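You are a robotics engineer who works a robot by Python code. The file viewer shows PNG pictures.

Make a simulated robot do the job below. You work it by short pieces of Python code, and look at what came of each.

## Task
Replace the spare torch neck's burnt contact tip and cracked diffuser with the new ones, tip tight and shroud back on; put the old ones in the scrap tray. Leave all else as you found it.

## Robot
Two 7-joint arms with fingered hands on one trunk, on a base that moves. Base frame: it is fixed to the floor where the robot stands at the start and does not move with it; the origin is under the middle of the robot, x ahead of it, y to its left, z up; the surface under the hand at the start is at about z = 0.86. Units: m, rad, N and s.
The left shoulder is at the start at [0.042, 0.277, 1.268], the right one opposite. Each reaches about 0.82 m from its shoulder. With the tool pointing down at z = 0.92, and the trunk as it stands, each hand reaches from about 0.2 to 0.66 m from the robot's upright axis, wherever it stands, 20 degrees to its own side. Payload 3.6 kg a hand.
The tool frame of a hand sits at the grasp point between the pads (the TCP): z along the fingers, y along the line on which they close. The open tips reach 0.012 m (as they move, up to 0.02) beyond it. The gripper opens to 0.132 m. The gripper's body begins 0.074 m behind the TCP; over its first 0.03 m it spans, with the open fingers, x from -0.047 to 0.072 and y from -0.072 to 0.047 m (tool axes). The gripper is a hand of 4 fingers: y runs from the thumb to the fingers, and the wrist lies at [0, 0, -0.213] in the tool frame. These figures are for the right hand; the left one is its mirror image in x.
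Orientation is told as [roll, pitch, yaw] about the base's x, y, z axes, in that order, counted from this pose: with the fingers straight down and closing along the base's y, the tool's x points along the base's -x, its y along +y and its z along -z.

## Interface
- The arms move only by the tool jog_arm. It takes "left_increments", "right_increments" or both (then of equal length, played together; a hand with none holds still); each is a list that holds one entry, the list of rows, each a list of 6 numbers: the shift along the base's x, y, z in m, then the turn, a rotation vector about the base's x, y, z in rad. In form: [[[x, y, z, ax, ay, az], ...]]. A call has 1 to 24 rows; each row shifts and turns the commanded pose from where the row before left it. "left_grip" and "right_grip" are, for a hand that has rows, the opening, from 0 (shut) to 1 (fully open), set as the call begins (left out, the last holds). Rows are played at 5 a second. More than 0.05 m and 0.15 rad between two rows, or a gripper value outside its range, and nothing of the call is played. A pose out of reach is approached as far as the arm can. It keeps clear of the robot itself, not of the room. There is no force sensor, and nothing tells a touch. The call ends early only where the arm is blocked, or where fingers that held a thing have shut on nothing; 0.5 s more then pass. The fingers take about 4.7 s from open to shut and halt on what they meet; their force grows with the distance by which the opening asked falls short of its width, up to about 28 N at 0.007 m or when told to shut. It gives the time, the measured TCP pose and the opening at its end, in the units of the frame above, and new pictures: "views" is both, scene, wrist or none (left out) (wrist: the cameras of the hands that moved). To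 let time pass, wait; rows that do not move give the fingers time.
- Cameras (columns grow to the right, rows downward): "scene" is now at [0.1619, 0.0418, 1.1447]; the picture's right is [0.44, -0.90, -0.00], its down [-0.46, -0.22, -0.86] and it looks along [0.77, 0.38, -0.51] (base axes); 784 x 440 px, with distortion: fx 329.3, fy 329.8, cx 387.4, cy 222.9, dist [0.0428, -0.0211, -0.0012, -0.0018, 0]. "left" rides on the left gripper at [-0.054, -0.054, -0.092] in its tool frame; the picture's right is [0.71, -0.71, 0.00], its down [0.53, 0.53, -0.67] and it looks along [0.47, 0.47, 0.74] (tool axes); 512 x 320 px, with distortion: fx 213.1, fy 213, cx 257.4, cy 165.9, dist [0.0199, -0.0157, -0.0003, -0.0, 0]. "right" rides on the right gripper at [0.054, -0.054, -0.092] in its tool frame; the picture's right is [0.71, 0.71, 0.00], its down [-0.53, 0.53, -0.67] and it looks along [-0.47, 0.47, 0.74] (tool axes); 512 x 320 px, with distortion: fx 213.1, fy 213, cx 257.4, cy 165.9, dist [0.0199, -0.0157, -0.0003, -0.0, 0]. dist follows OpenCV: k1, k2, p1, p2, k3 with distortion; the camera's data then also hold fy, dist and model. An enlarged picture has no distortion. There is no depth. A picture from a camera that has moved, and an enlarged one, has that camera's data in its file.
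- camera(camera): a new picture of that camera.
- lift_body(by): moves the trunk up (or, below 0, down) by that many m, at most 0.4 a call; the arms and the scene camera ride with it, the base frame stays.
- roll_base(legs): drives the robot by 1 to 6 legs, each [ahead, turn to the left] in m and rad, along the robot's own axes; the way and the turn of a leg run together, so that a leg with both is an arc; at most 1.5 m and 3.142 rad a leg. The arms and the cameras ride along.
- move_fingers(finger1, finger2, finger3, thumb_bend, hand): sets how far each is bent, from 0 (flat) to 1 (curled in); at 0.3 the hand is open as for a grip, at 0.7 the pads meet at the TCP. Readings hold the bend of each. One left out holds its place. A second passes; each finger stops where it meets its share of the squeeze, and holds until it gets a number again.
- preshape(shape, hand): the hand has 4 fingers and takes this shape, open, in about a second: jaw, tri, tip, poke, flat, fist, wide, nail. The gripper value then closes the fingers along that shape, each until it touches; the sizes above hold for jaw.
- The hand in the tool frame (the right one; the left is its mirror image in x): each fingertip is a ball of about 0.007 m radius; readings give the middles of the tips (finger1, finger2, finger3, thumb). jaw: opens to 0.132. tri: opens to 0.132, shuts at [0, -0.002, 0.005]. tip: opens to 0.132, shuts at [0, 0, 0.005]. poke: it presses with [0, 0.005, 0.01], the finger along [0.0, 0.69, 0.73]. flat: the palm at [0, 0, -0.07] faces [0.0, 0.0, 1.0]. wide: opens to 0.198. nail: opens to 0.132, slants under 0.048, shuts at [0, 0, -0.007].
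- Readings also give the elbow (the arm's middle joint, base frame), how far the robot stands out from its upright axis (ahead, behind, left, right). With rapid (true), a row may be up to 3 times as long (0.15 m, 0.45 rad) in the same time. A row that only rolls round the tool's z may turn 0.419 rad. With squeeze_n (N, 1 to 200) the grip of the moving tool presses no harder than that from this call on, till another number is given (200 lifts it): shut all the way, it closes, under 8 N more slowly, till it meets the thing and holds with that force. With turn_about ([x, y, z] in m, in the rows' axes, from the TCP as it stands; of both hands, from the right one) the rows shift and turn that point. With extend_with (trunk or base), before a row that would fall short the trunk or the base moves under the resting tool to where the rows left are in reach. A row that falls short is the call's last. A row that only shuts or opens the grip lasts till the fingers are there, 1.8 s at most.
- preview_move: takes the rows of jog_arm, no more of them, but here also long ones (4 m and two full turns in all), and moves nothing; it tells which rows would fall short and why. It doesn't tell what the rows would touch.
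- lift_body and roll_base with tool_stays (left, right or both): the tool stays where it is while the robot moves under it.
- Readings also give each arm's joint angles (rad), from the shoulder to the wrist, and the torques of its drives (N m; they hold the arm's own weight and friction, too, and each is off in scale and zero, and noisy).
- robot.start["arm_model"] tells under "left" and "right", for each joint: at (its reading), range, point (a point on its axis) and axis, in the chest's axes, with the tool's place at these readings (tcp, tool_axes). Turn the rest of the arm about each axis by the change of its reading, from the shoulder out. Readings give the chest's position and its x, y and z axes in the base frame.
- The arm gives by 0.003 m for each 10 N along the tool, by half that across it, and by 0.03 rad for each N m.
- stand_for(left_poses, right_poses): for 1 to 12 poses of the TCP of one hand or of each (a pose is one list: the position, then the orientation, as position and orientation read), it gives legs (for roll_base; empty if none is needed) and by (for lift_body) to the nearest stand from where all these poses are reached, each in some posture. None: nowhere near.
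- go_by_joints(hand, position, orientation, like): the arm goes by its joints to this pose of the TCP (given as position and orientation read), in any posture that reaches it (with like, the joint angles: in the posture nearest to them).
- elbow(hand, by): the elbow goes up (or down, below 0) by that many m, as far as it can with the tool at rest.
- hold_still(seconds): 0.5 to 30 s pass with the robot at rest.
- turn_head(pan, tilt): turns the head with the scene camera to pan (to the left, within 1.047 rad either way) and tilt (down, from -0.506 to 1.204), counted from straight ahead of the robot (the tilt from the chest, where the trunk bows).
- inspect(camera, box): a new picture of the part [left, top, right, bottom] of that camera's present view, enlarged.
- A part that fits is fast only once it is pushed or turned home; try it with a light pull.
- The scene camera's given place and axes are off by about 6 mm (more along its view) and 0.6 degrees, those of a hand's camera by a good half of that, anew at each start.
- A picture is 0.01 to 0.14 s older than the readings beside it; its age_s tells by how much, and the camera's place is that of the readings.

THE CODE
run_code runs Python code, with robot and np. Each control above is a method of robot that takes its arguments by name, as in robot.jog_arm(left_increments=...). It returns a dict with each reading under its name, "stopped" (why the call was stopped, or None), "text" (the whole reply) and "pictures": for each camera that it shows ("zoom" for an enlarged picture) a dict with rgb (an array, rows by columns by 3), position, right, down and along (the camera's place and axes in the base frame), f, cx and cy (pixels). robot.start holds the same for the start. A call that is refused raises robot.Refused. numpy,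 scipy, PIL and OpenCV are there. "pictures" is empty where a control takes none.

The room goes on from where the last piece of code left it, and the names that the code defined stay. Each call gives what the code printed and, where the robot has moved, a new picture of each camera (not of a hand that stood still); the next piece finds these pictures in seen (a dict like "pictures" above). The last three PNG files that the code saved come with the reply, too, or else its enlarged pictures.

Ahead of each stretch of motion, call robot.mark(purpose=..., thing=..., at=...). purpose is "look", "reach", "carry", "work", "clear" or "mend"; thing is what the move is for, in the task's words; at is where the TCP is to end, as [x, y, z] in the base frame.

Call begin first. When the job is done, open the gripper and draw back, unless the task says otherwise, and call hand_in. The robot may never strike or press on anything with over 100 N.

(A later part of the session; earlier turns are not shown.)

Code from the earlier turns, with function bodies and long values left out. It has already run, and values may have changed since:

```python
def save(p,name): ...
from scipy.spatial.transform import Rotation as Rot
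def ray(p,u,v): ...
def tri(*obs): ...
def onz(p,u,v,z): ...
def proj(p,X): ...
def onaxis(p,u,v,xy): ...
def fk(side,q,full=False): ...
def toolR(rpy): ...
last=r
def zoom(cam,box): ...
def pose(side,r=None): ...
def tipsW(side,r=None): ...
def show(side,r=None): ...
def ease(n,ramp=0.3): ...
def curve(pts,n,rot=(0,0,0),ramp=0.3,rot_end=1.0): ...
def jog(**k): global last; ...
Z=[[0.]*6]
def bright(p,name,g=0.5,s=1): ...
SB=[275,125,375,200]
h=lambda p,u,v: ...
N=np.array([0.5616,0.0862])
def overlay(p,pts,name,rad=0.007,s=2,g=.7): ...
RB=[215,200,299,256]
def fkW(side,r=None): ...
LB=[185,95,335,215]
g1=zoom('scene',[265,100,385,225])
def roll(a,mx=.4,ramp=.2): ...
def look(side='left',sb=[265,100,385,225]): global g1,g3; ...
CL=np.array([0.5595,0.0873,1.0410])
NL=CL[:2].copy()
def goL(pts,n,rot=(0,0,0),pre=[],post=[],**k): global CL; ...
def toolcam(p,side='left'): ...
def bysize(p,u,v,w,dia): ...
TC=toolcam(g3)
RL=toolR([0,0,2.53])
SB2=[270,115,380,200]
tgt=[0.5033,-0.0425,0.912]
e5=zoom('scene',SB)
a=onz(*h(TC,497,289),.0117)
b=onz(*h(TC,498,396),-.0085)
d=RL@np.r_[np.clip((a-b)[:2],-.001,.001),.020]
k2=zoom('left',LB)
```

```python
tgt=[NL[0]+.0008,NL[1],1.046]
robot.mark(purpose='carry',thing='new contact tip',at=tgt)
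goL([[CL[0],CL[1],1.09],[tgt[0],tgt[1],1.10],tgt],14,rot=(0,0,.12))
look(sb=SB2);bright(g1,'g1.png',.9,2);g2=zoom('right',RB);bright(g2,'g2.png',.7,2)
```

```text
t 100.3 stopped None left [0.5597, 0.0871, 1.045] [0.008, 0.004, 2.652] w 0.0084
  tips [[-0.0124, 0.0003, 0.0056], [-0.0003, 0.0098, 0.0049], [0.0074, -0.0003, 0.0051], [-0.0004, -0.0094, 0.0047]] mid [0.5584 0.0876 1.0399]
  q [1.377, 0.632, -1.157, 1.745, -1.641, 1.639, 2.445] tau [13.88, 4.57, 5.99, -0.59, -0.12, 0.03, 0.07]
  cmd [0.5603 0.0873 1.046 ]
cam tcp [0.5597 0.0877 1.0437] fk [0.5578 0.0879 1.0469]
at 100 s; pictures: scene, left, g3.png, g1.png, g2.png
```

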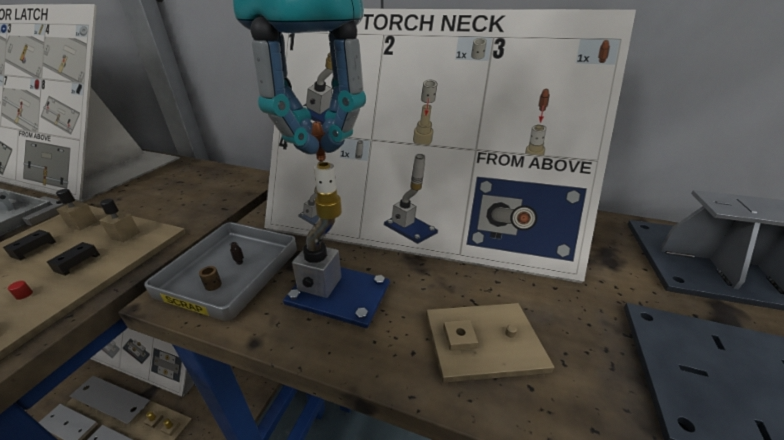

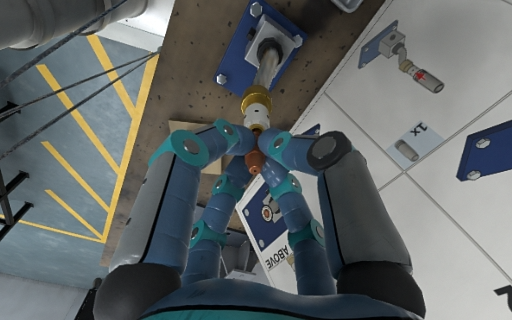

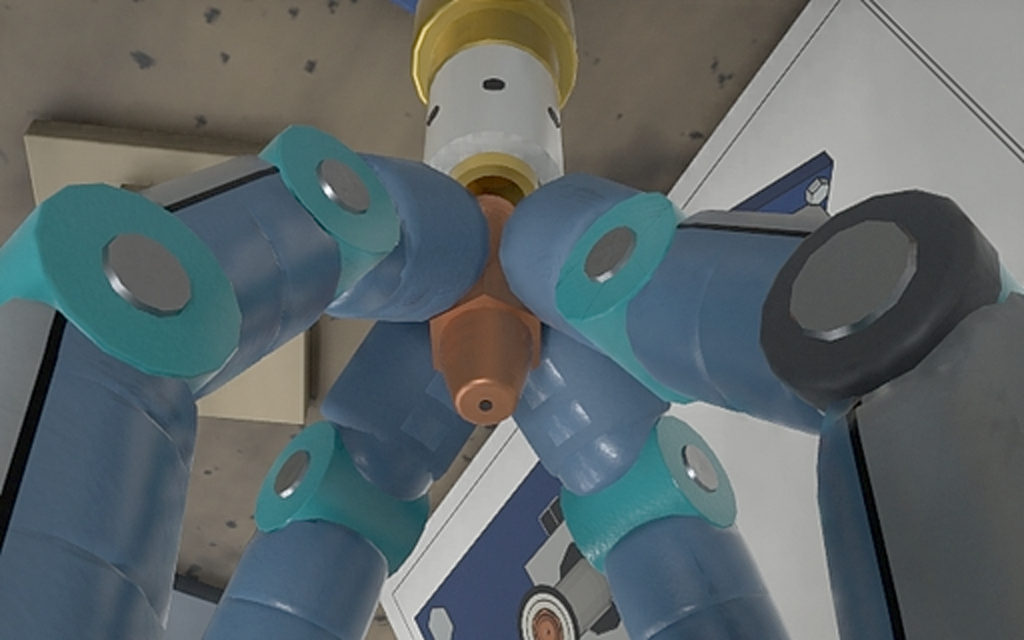

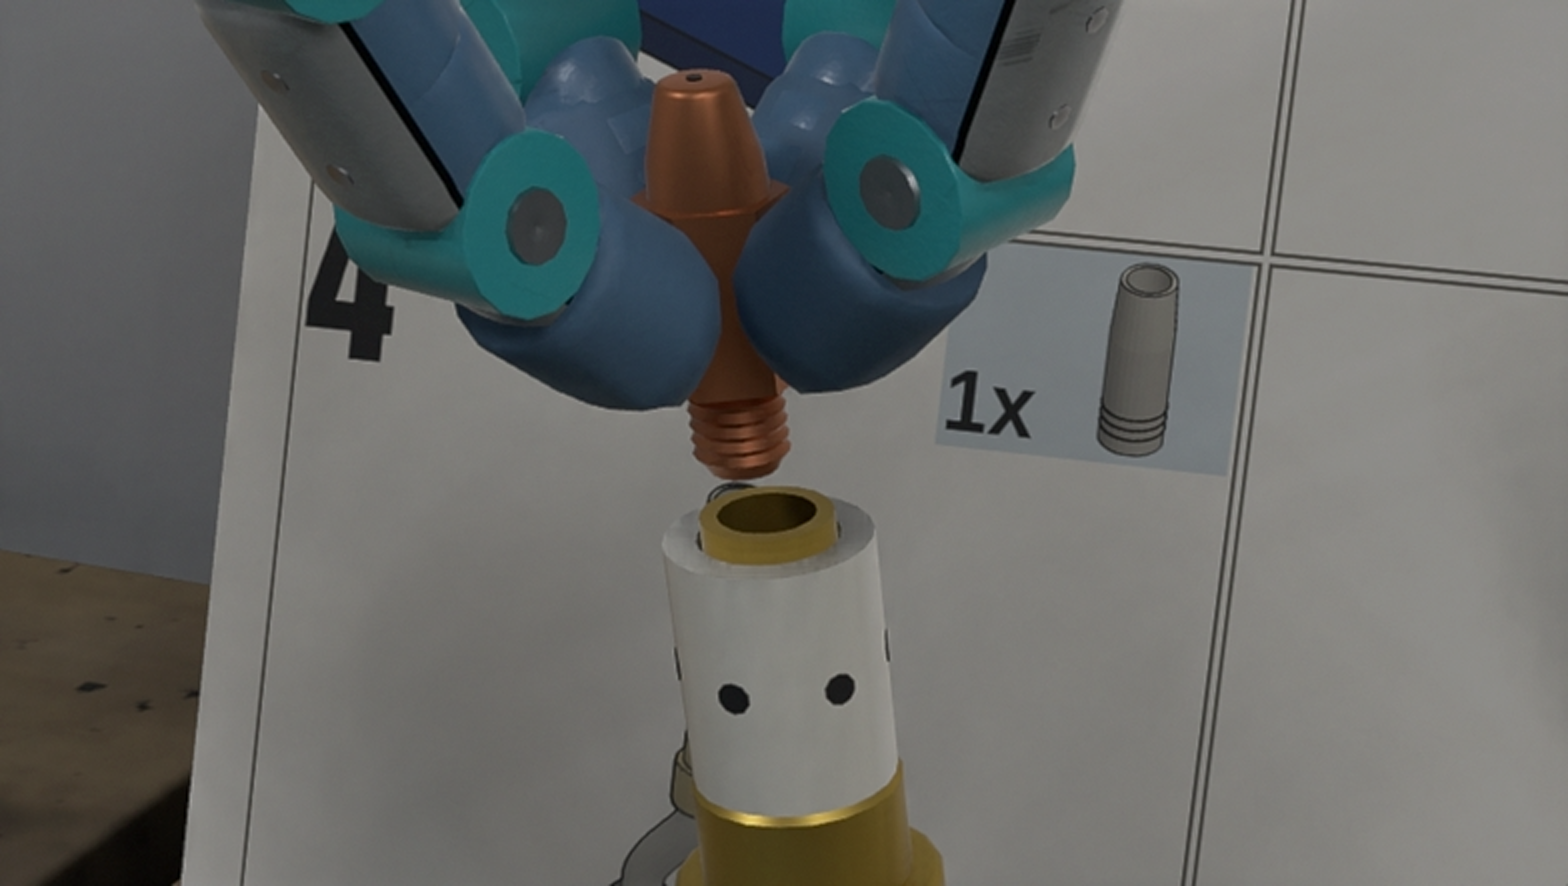

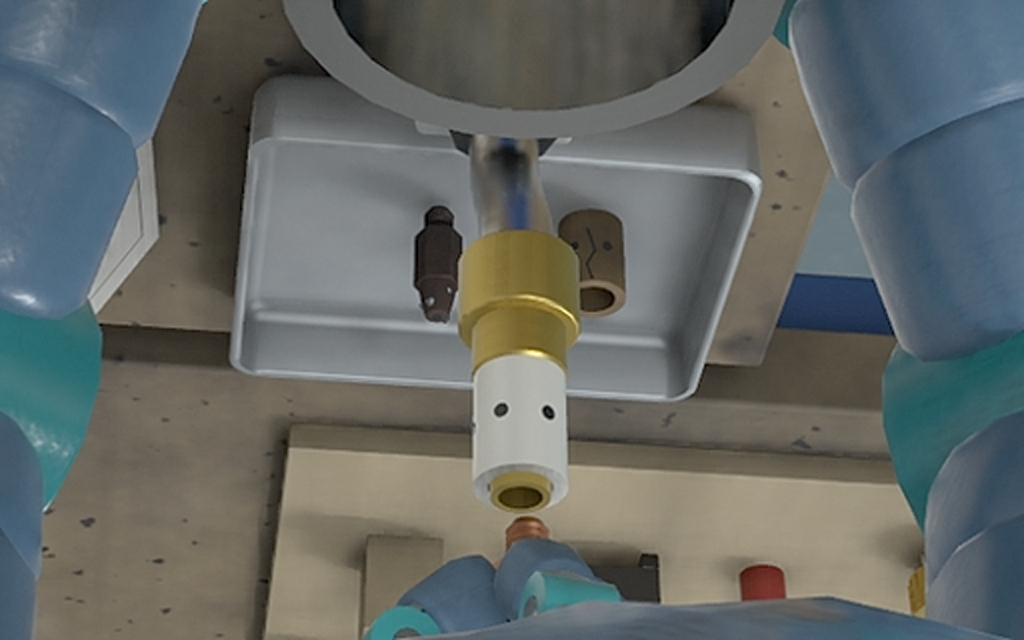

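```python
goL([CL+[.0007,-.0011,-.0028]],2)
look(sb=SB2);bright(g1,'g1.png',.9,2);g2=zoom('right',RB);bright(g2,'g2.png',.7,2)
```

```text
t 101.2 stopped None left [0.5595, 0.0871, 1.0432] [0.006, 0.004, 2.652] w 0.0085
  tips [[-0.012, -0.0002, 0.0041], [-0.0003, 0.0098, 0.0049], [0.0085, 0.0002, 0.0041], [-0.0004, -0.0094, 0.0047]] mid [0.5585 0.0875 1.0387]
  q [1.377, 0.627, -1.161, 1.738, -1.644, 1.635, 2.443] tau [13.19, 5.26, 6.07, -0.5, -0.13, 0.0, 0.05]
  cmd [0.561  0.0862 1.0432]
cam tcp [0.5608 0.0871 1.0437] fk [0.5588 0.0866 1.0451]
at 101 s; pictures: scene, g3.png, g1.png, g2.png
```

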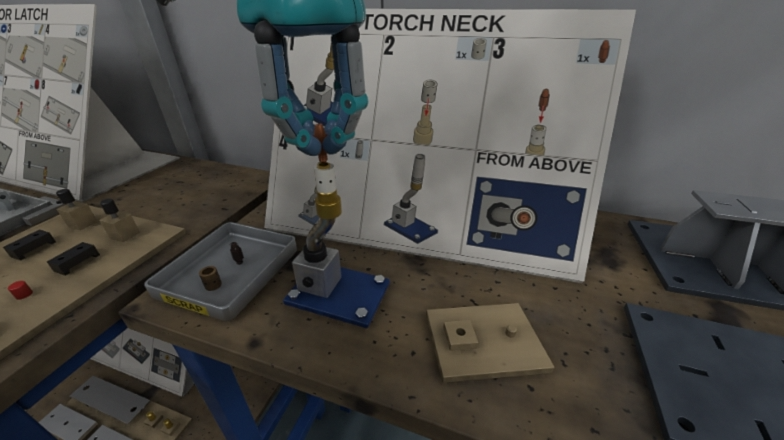

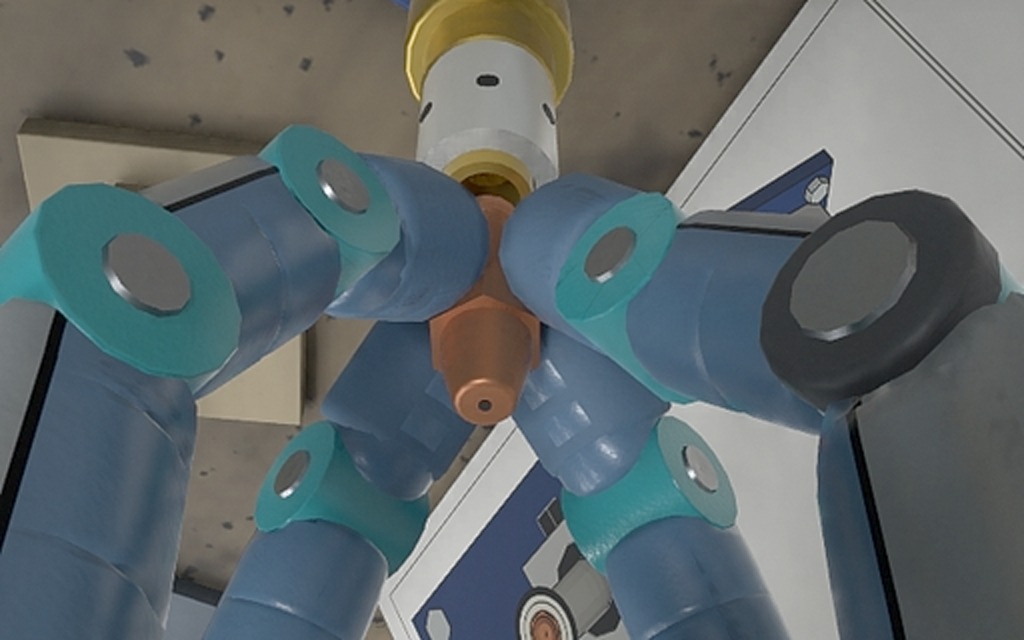

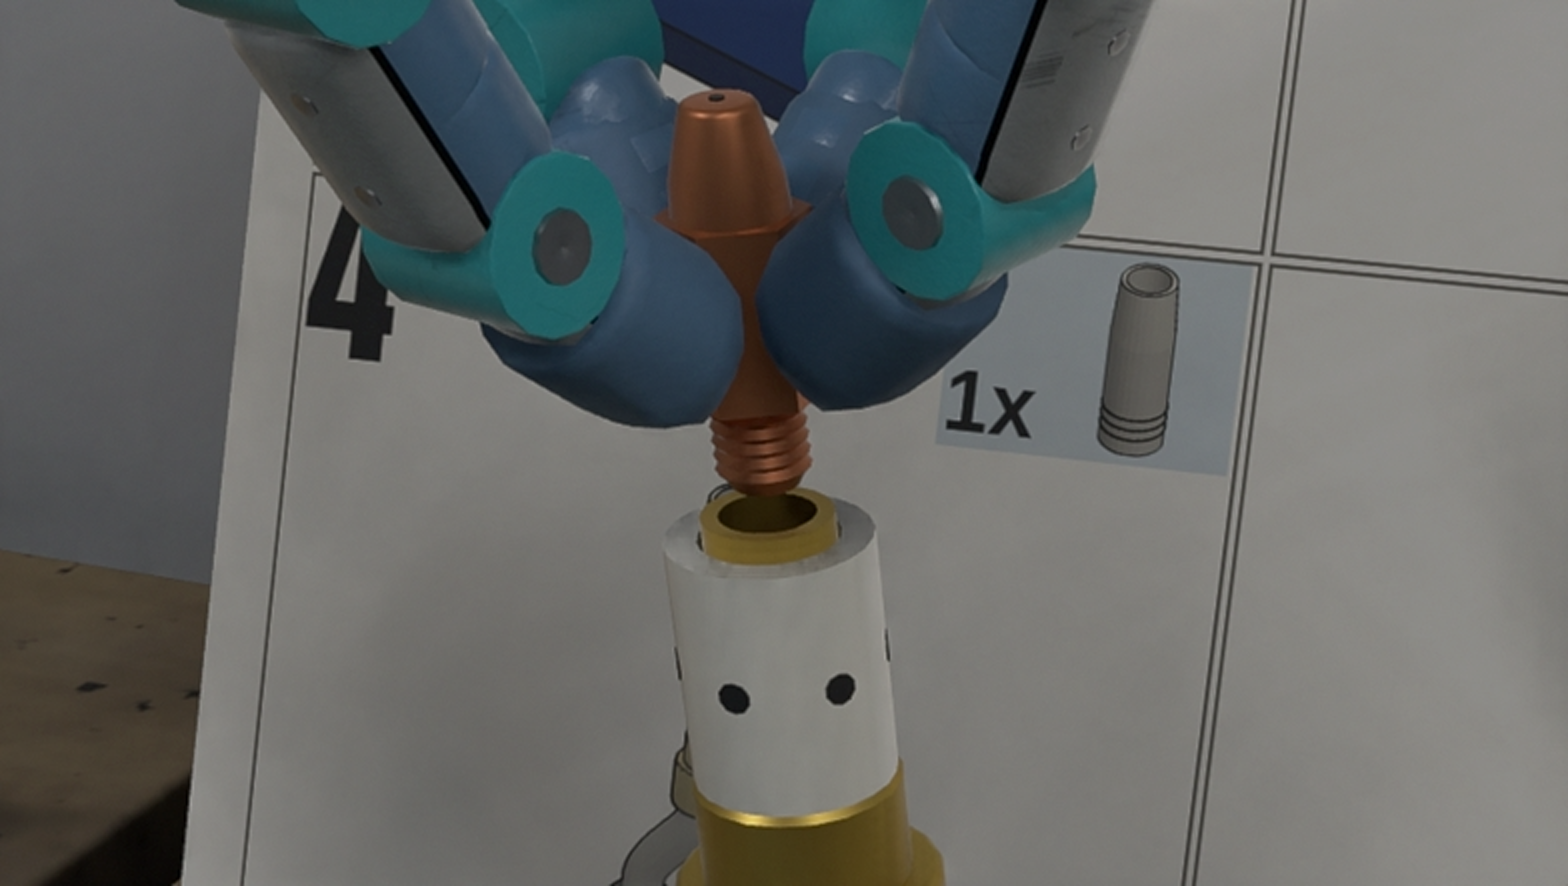

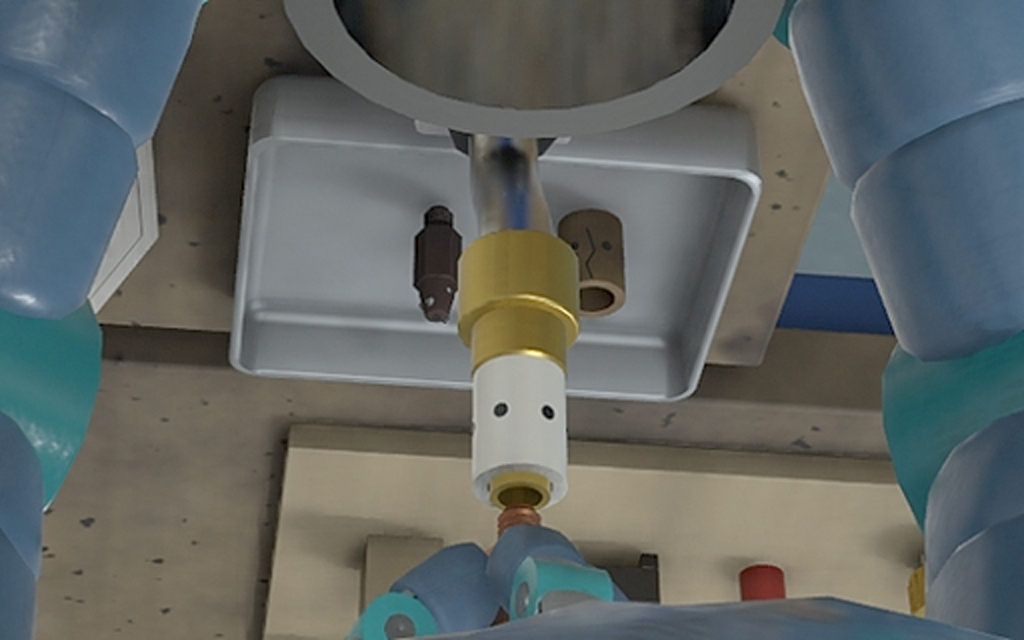

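```python
robot.mark(purpose='work',thing='new contact tip',at=[NL[0],NL[1],1.034])
goL([CL+[-.0002,.0001,-.005]],3)
look(sb=SB2);bright(g1,'g1.png',.9,2);g2=zoom('right',RB);bright(g2,'g2.png',.7,2)
```

```text
t 102.3 stopped None left [0.56, 0.087, 1.0382] [0.006, 0.004, 2.652] w 0.0092
  tips [[-0.012, -0.0002, 0.0041], [-0.0003, 0.0098, 0.0049], [0.0085, -0.0006, 0.0046], [0.0004, -0.01, 0.0041]] mid [0.5594 0.0876 1.0338]
  q [1.368, 0.623, -1.168, 1.737, -1.655, 1.628, 2.442] tau [13.9, 5.04, 6.6, -0.48, -0.18, -0.21, 0.06]
  cmd [0.5608 0.0863 1.0382]
cam tcp [0.5598 0.0863 1.0374] fk [0.5586 0.0864 1.039 ]
at 102 s; pictures: scene, left, g3.png, g1.png, g2.png
```

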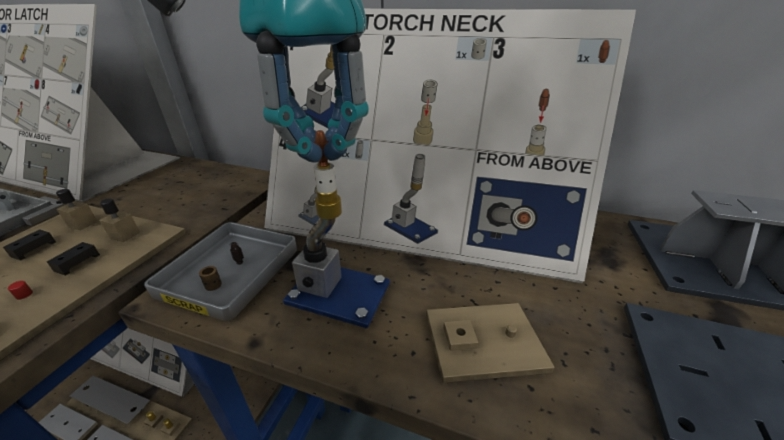

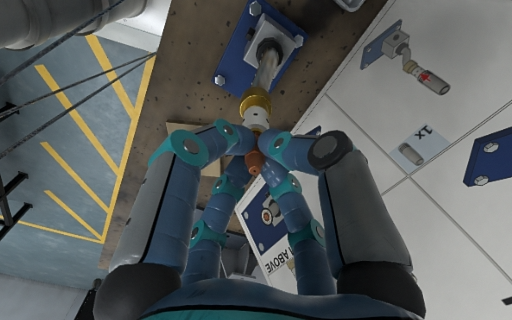

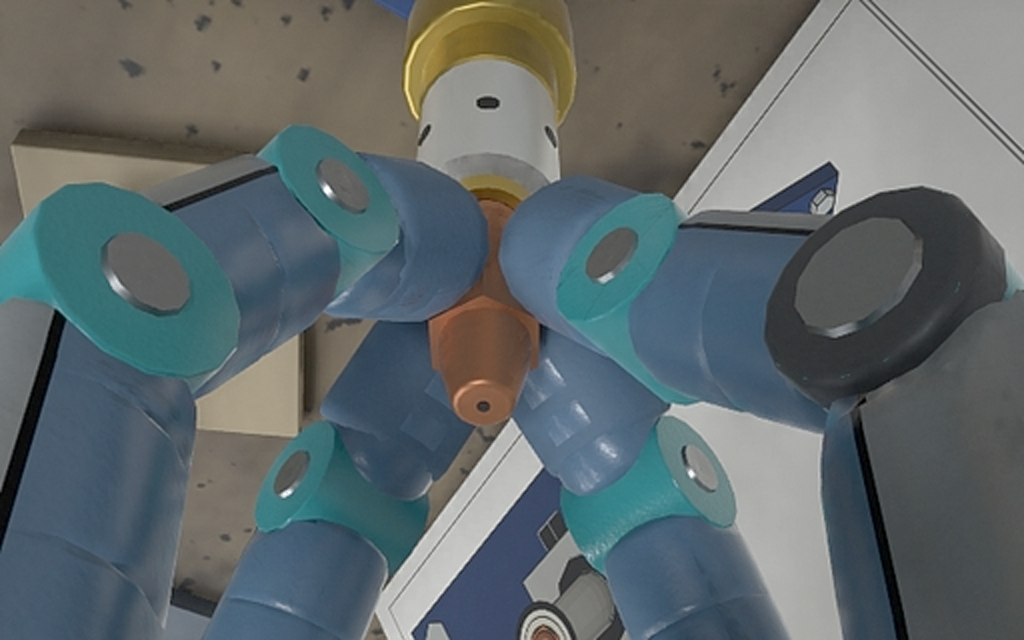

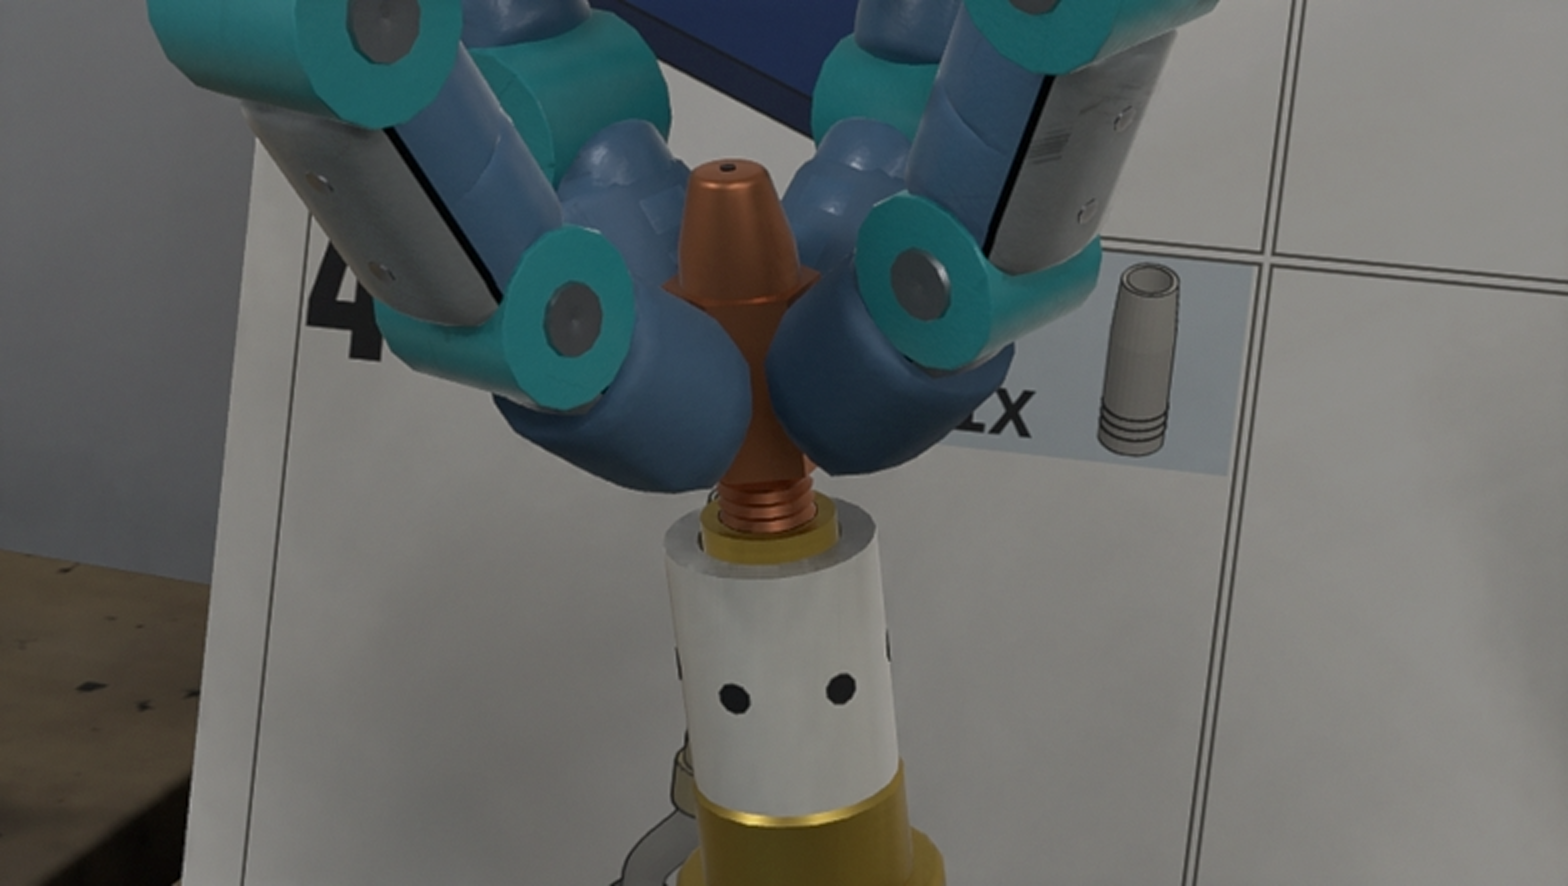

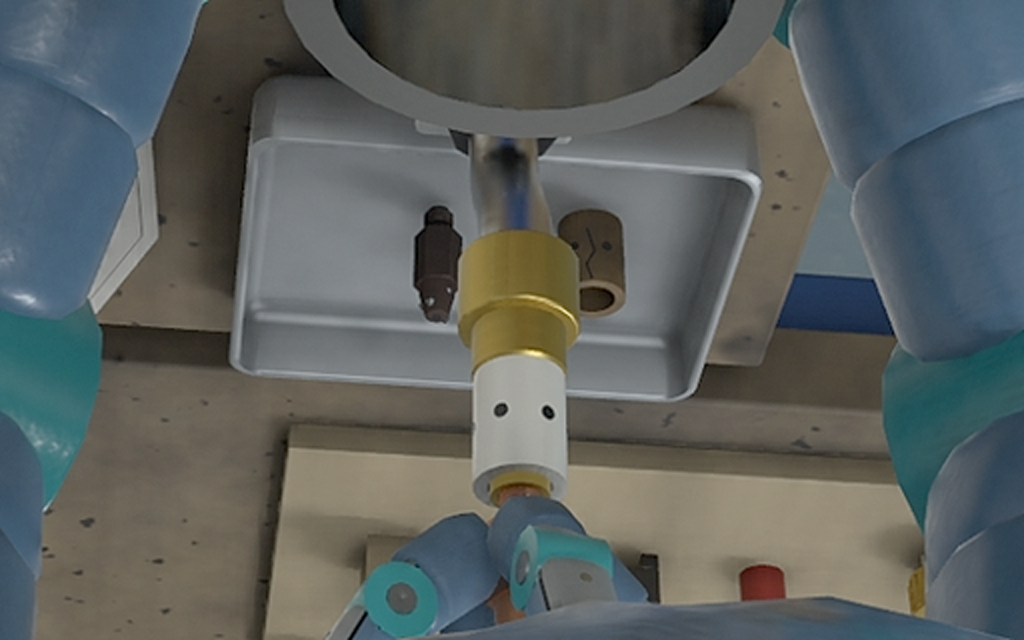

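```python
print('top z',onaxis(*h(g1,728,167),N),'stem',onaxis(*h(g1,767,512),N))
off=np.array([-.0011,.0006,0])
rows=[[0,0,-.0005 if i<2 else -.00004,0,0,-.145] for i in range(18)]
jog(left=rows,turn_about=off.tolist());show('left')
Rz=lambda a:Rot.from_rotvec([0,0,a]).as_matrix()
o2=Rz(-2.61)@off;CL=CL+off-o2+np.array(rows)[:,:3].sum(0);off=o2;print(CL)
look(sb=SB2);bright(g1,'g1.png',.9,2)
```

```text
top z (1.0471, -0.0004) stem (1.0178, -0.0003)
t 106.4 stopped None left [0.558, 0.0867, 1.0374] [0.0, 0.01, 0.036] w 0.0085
  tips [[-0.0108, -0.0001, 0.0037], [-0.0003, 0.0098, 0.0049], [0.0095, -0.0004, 0.0054], [0.0006, -0.0104, 0.005]] mid [0.5582 0.0864 1.0326]
  q [1.41, 0.635, -1.223, 1.737, -1.609, 1.59, -0.171] tau [14.54, 6.44, 6.32, -2.08, -0.85, 0.15, 0.02]
[0.55844765 0.0868596  1.03656   ]
cam tcp [0.558  0.0864 1.0371] fk [0.555  0.0864 1.0392]
at 106 s; pictures: scene, left, g3.png, g1.png
```

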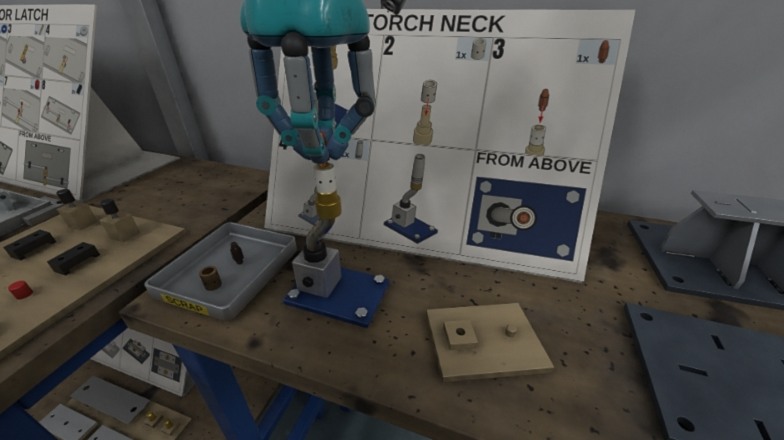

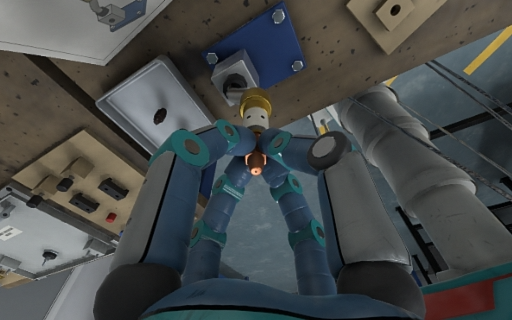

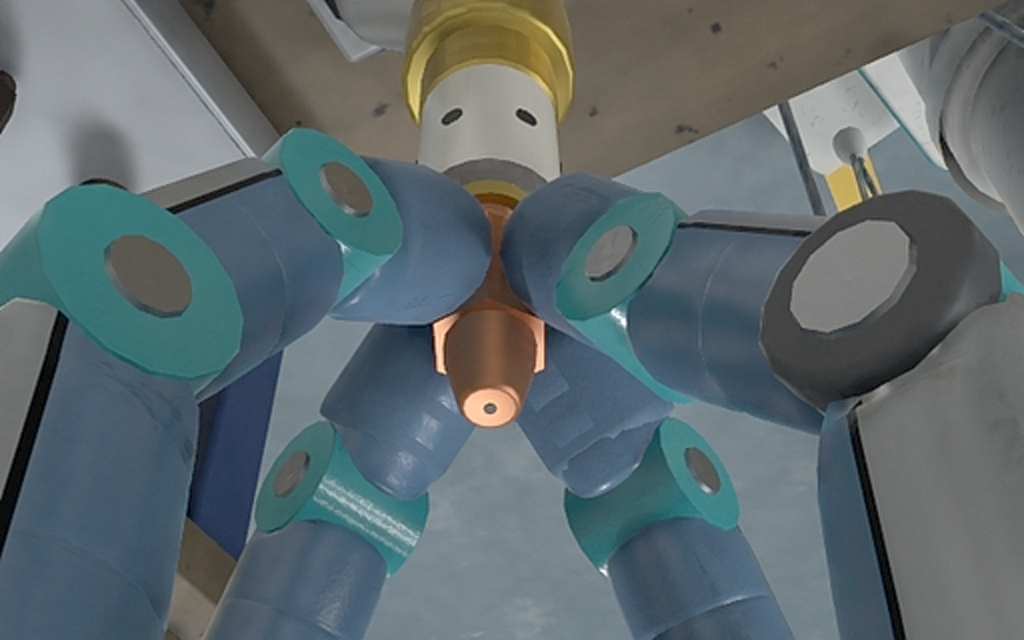

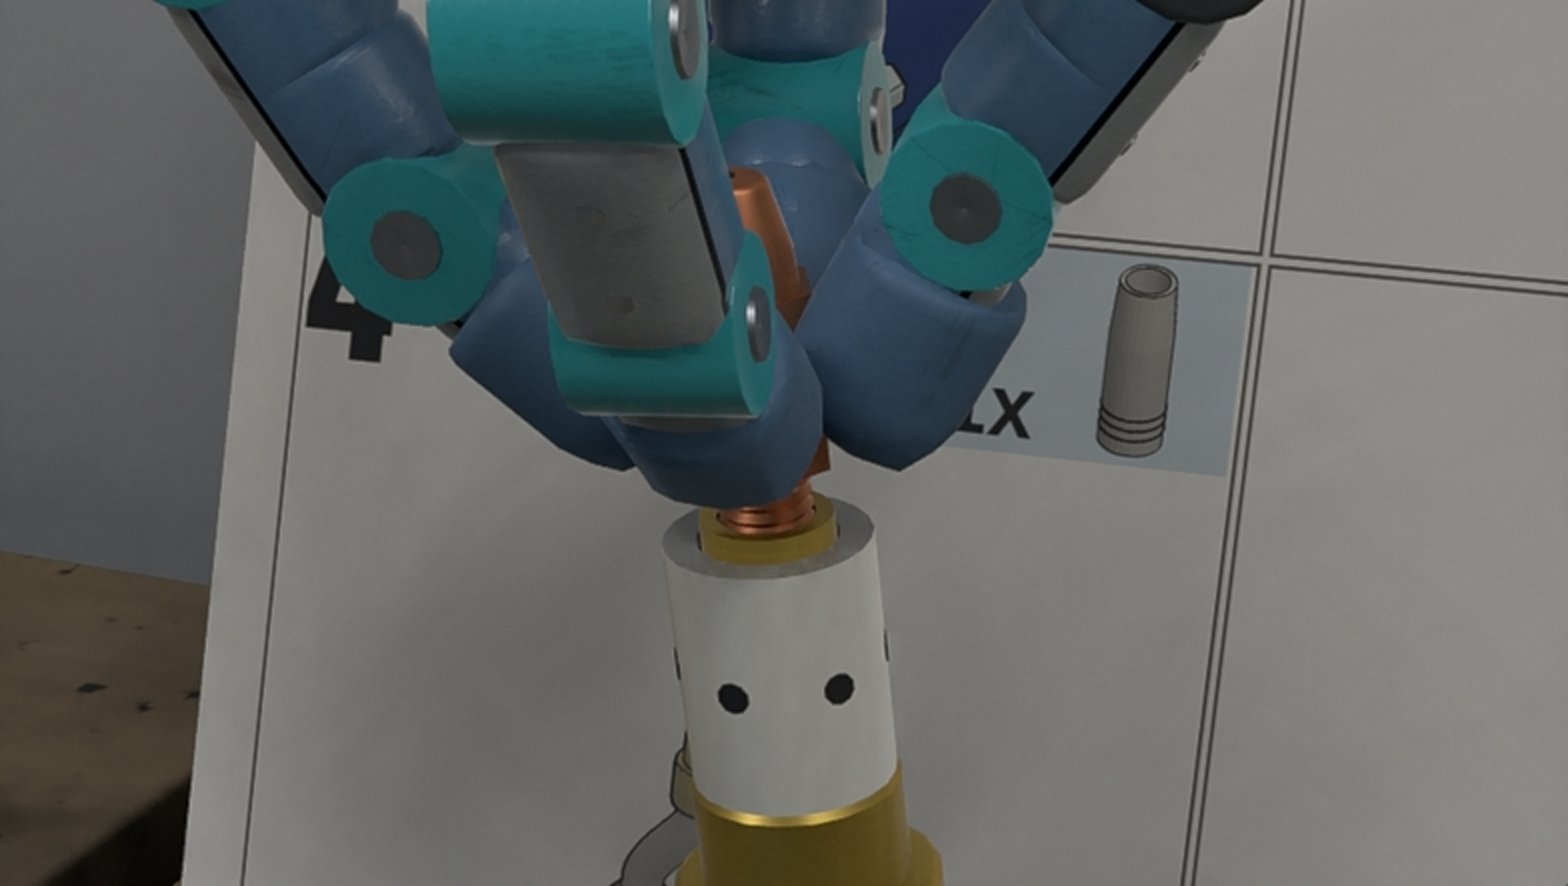

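```python
d=np.r_[NL+[0,-.0003]-CL[:2],-.0002]
rows=[list(d)+[0,0,-.14]]+roll(-2.48,.41,.1)
jog(left=rows);CL=CL+d;show('left')
jog(left=Z+roll(5.6,.415,.08),left_grip=0.17);show('left')
look(sb=SB2);bright(g1,'g1.png',.9,2)
```

```text
t 108.5 stopped None left [0.5601, 0.0885, 1.0361] [0.0, 0.008, -2.58] w 0.0086
  tips [[-0.0108, -0.0001, 0.0037], [-0.0003, 0.0098, 0.0049], [0.008, 0.0002, 0.0039], [0.0006, -0.0104, 0.005]] mid [0.5595 0.0883 1.0317]
  q [1.438, 0.648, -1.264, 1.745, -1.606, 1.557, -2.777] tau [13.84, 4.29, 6.18, -0.58, -0.06, -0.57, 0.05]
t 113.0 stopped None left [0.5593, 0.0865, 1.0366] [0.003, 0.008, 3.019] w 0.0224
  tips [[-0.0181, 0.0, 0.006], [0.0001, 0.0191, 0.0048], [0.0187, -0.0006, 0.0048], [0.0001, -0.0183, 0.005]] mid [0.5595 0.0864 1.0315]
  q [1.365, 0.621, -1.161, 1.747, -1.665, 1.635, 2.817] tau [13.09, 4.42, 5.93, -0.87, -0.07, -0.03, 0.02]
cam tcp [0.5594 0.0871 1.0367] fk [0.5589 0.0857 1.0389]
at 113 s; pictures: scene, left, g3.png, g1.png
```

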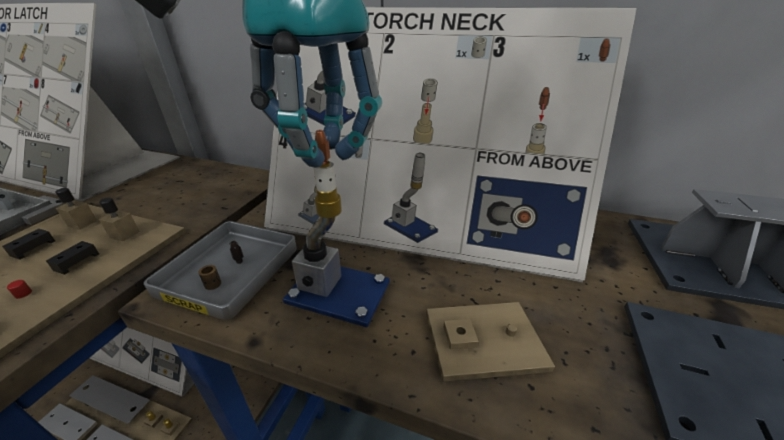

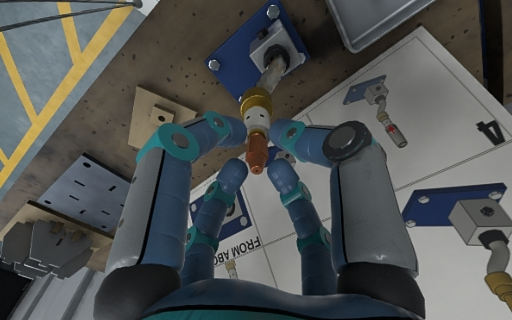

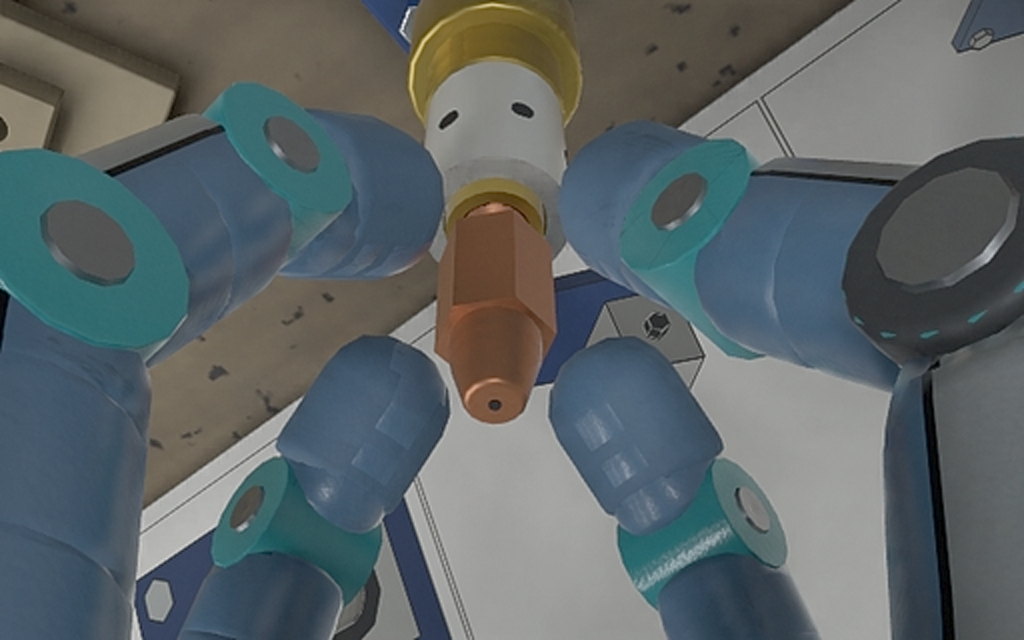

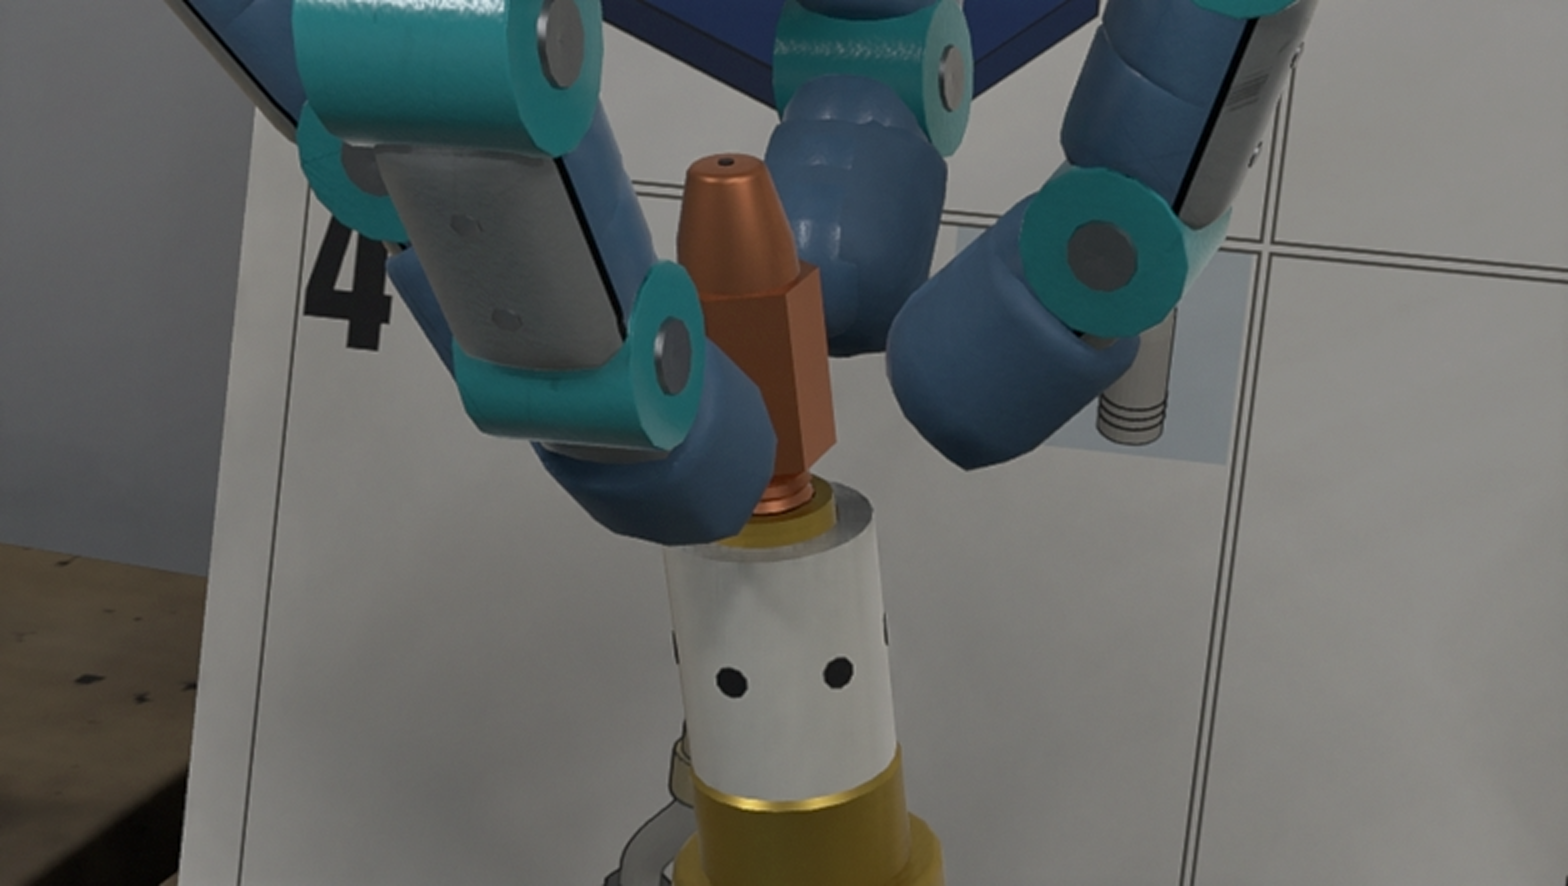

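```python
def stroke_in(sq,dz=.001):
    global CL
    rows=Z+[[0,0,-dz/2,0,0,-.14]]+roll(-5.36,.415,.05)+[[0,0,-dz/2,0,0,-.1]]
    jog(left=rows,left_grip=0.0,squeeze_n=sq);CL=CL+[0,0,-dz];show('left')
def windback(a=5.6):
    jog(left=Z+roll(a,.415,.08),left_grip=0.17);show('left')
for i in range(2):
    stroke_in(14)
    if last['stopped']: break
    windback()
look(sb=SB2);bright(g1,'g1.png',.9,2)
```

```text
t 118.4 stopped None left [0.5602, 0.086, 1.0345] [0.002, 0.009, -2.576] w 0.0065
  tips [[-0.011, 0.0003, 0.0064], [0.0, 0.0088, 0.0049], [0.0088, -0.0001, 0.0046], [-0.0002, -0.0106, 0.0055]] mid [0.5595 0.086  1.0291]
  q [1.44, 0.646, -1.262, 1.747, -1.609, 1.557, -2.772] tau [16.11, 5.61, 8.41, -1.09, -0.36, -0.05, 0.06]
t 123.7 stopped None left [0.56, 0.0858, 1.0357] [0.005, 0.002, 3.022] w 0.0232
  tips [[-0.0177, 0.0001, 0.0051], [0.0002, 0.0168, 0.0055], [0.018, -0.0004, 0.005], [-0.0008, -0.0184, 0.0048]] mid [0.56   0.0863 1.0306]
  q [1.358, 0.62, -1.159, 1.742, -1.669, 1.639, 2.813] tau [13.13, 4.38, 5.82, -0.56, -0.13, -0.05, 0.03]
t 128.6 stopped None left [0.5607, 0.0887, 1.0339] [-0.001, 0.005, -2.581] w 0.0065
  tips [[-0.0112, 0.0005, 0.0049], [-0.0003, 0.0097, 0.0064], [0.0084, 0.0005, 0.0047], [-0.0002, -0.009, 0.0053]] mid [0.5602 0.0879 1.0286]
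  q [1.438, 0.646, -1.267, 1.742, -1.606, 1.553, -2.78] tau [13.0, 2.82, 6.05, -0.34, 0.36, -0.51, 0.01]
t 133.1 stopped None left [0.5597, 0.088, 1.0352] [0.008, 0.01, 3.02] w 0.0232
  tips [[-0.0185, 0.0002, 0.0049], [0.0002, 0.0174, 0.0054], [0.018, -0.0001, 0.0055], [-0.0003, -0.0178, 0.0053]] mid [0.5596 0.088  1.0299]
  q [1.363, 0.623, -1.169, 1.747, -1.667, 1.625, 2.817] tau [13.55, 4.25, 5.86, -0.87, -0.06, -0.01, 0.02]
cam tcp [0.5595 0.0872 1.0355] fk [0.5583 0.0868 1.0374]
at 133 s; pictures: scene, g3.png, g1.png
```

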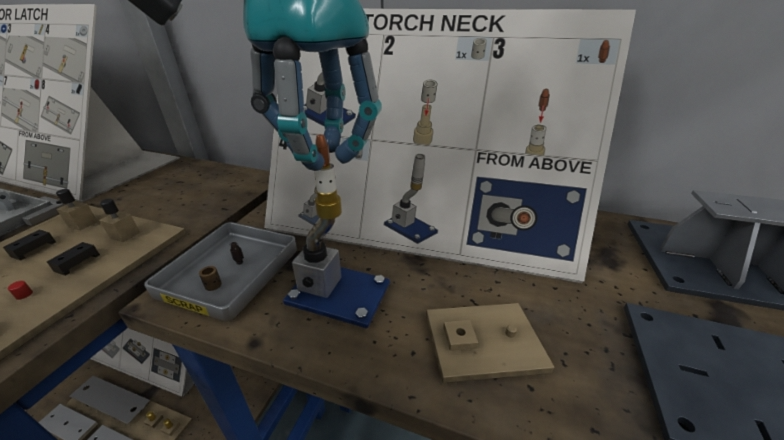

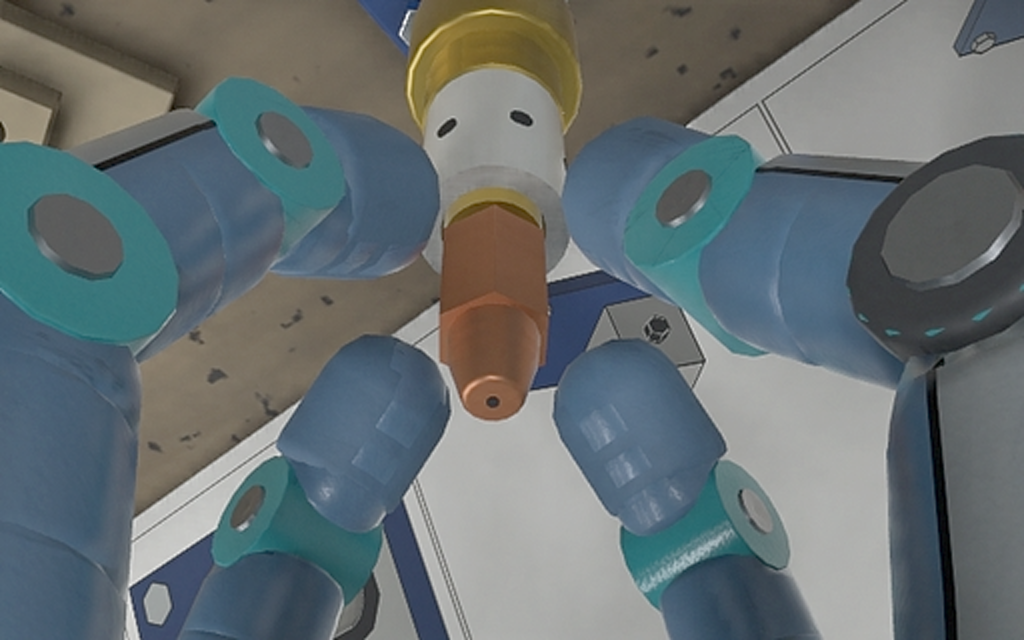

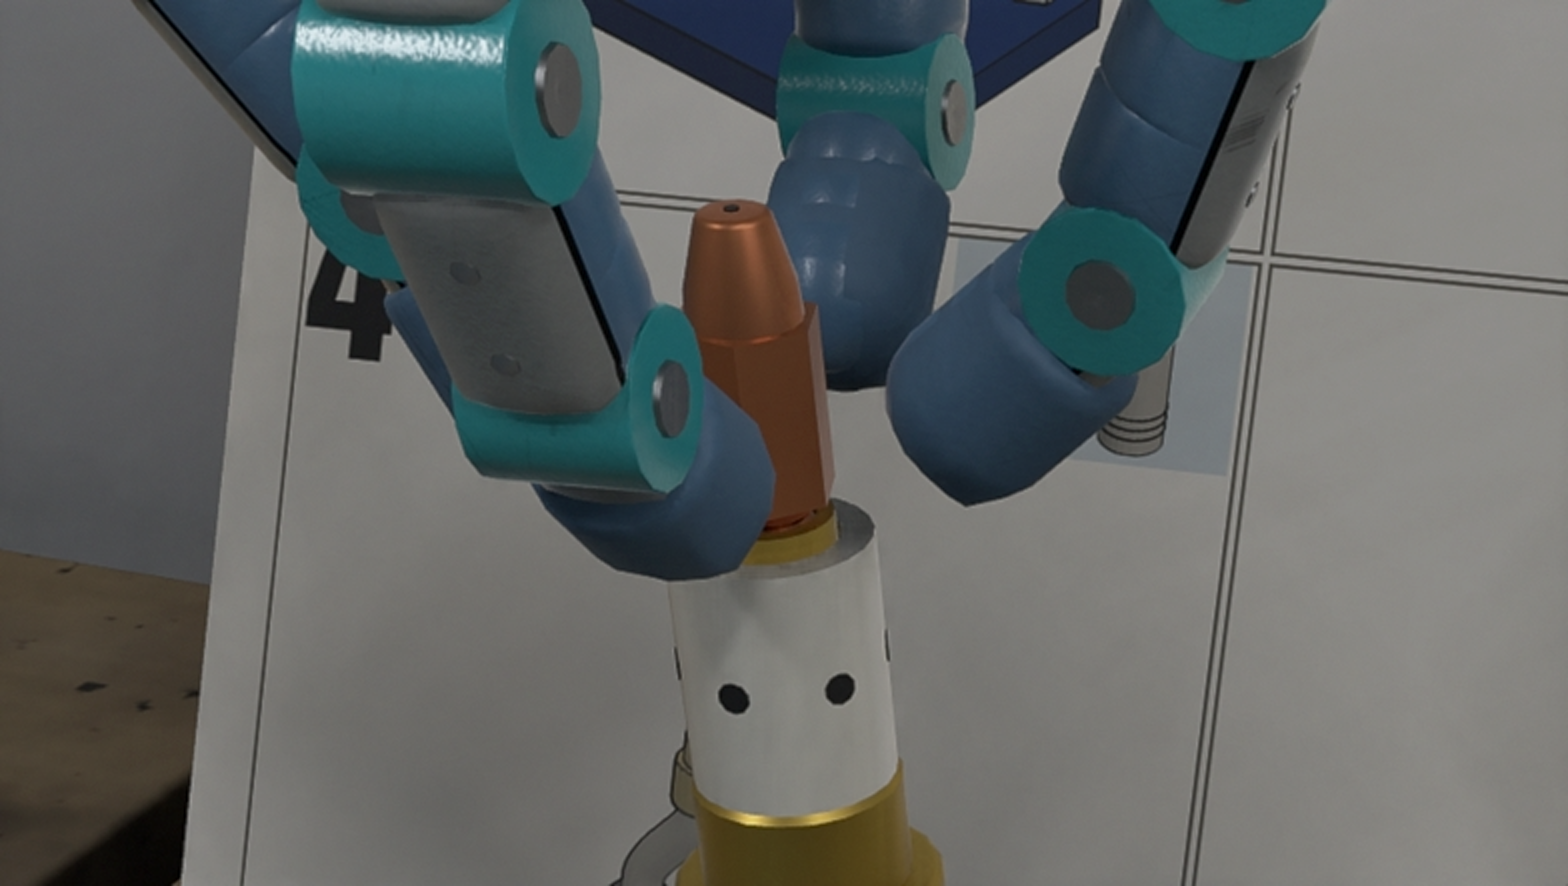

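```python
print('top z',onaxis(*h(g1,732,208),N))
stroke_in(14,dz=.0008)
k2=zoom('left',LB);bright(k2,'k2.png',.7,2)
windback()
look(sb=SB2);bright(g1,'g1.png',.9,2)
```

```text
top z (1.0438, -0.0004)
t 137.8 stopped None left [0.5588, 0.0879, 1.0342] [-0.003, 0.003, -2.588] w 0.0062
  tips [[-0.0108, 0.0007, 0.0045], [-0.0003, 0.0084, 0.0057], [0.0087, 0.0002, 0.0053], [0.0002, -0.0096, 0.005]] mid [0.5583 0.0877 1.0291]
  q [1.438, 0.646, -1.274, 1.74, -1.604, 1.546, -2.787] tau [14.56, 4.39, 6.91, -1.62, -0.53, -0.55, 0.03]
t 142.3 stopped None left [0.5612, 0.0875, 1.0336] [0.007, 0.009, 3.017] w 0.0237
  tips [[-0.0175, -0.0007, 0.0045], [0.0003, 0.0176, 0.0055], [0.0183, -0.0005, 0.0054], [0.0011, -0.0189, 0.0052]] mid [0.5619 0.088  1.0285]
  q [1.363, 0.625, -1.173, 1.745, -1.669, 1.621, 2.812] tau [12.97, 5.26, 5.9, -0.42, -0.07, -0.02, 0.01]
cam tcp [0.5596 0.0867 1.0334] fk [0.5595 0.0879 1.0362]
at 142 s; pictures: scene, k2.png, g3.png, g1.png
```

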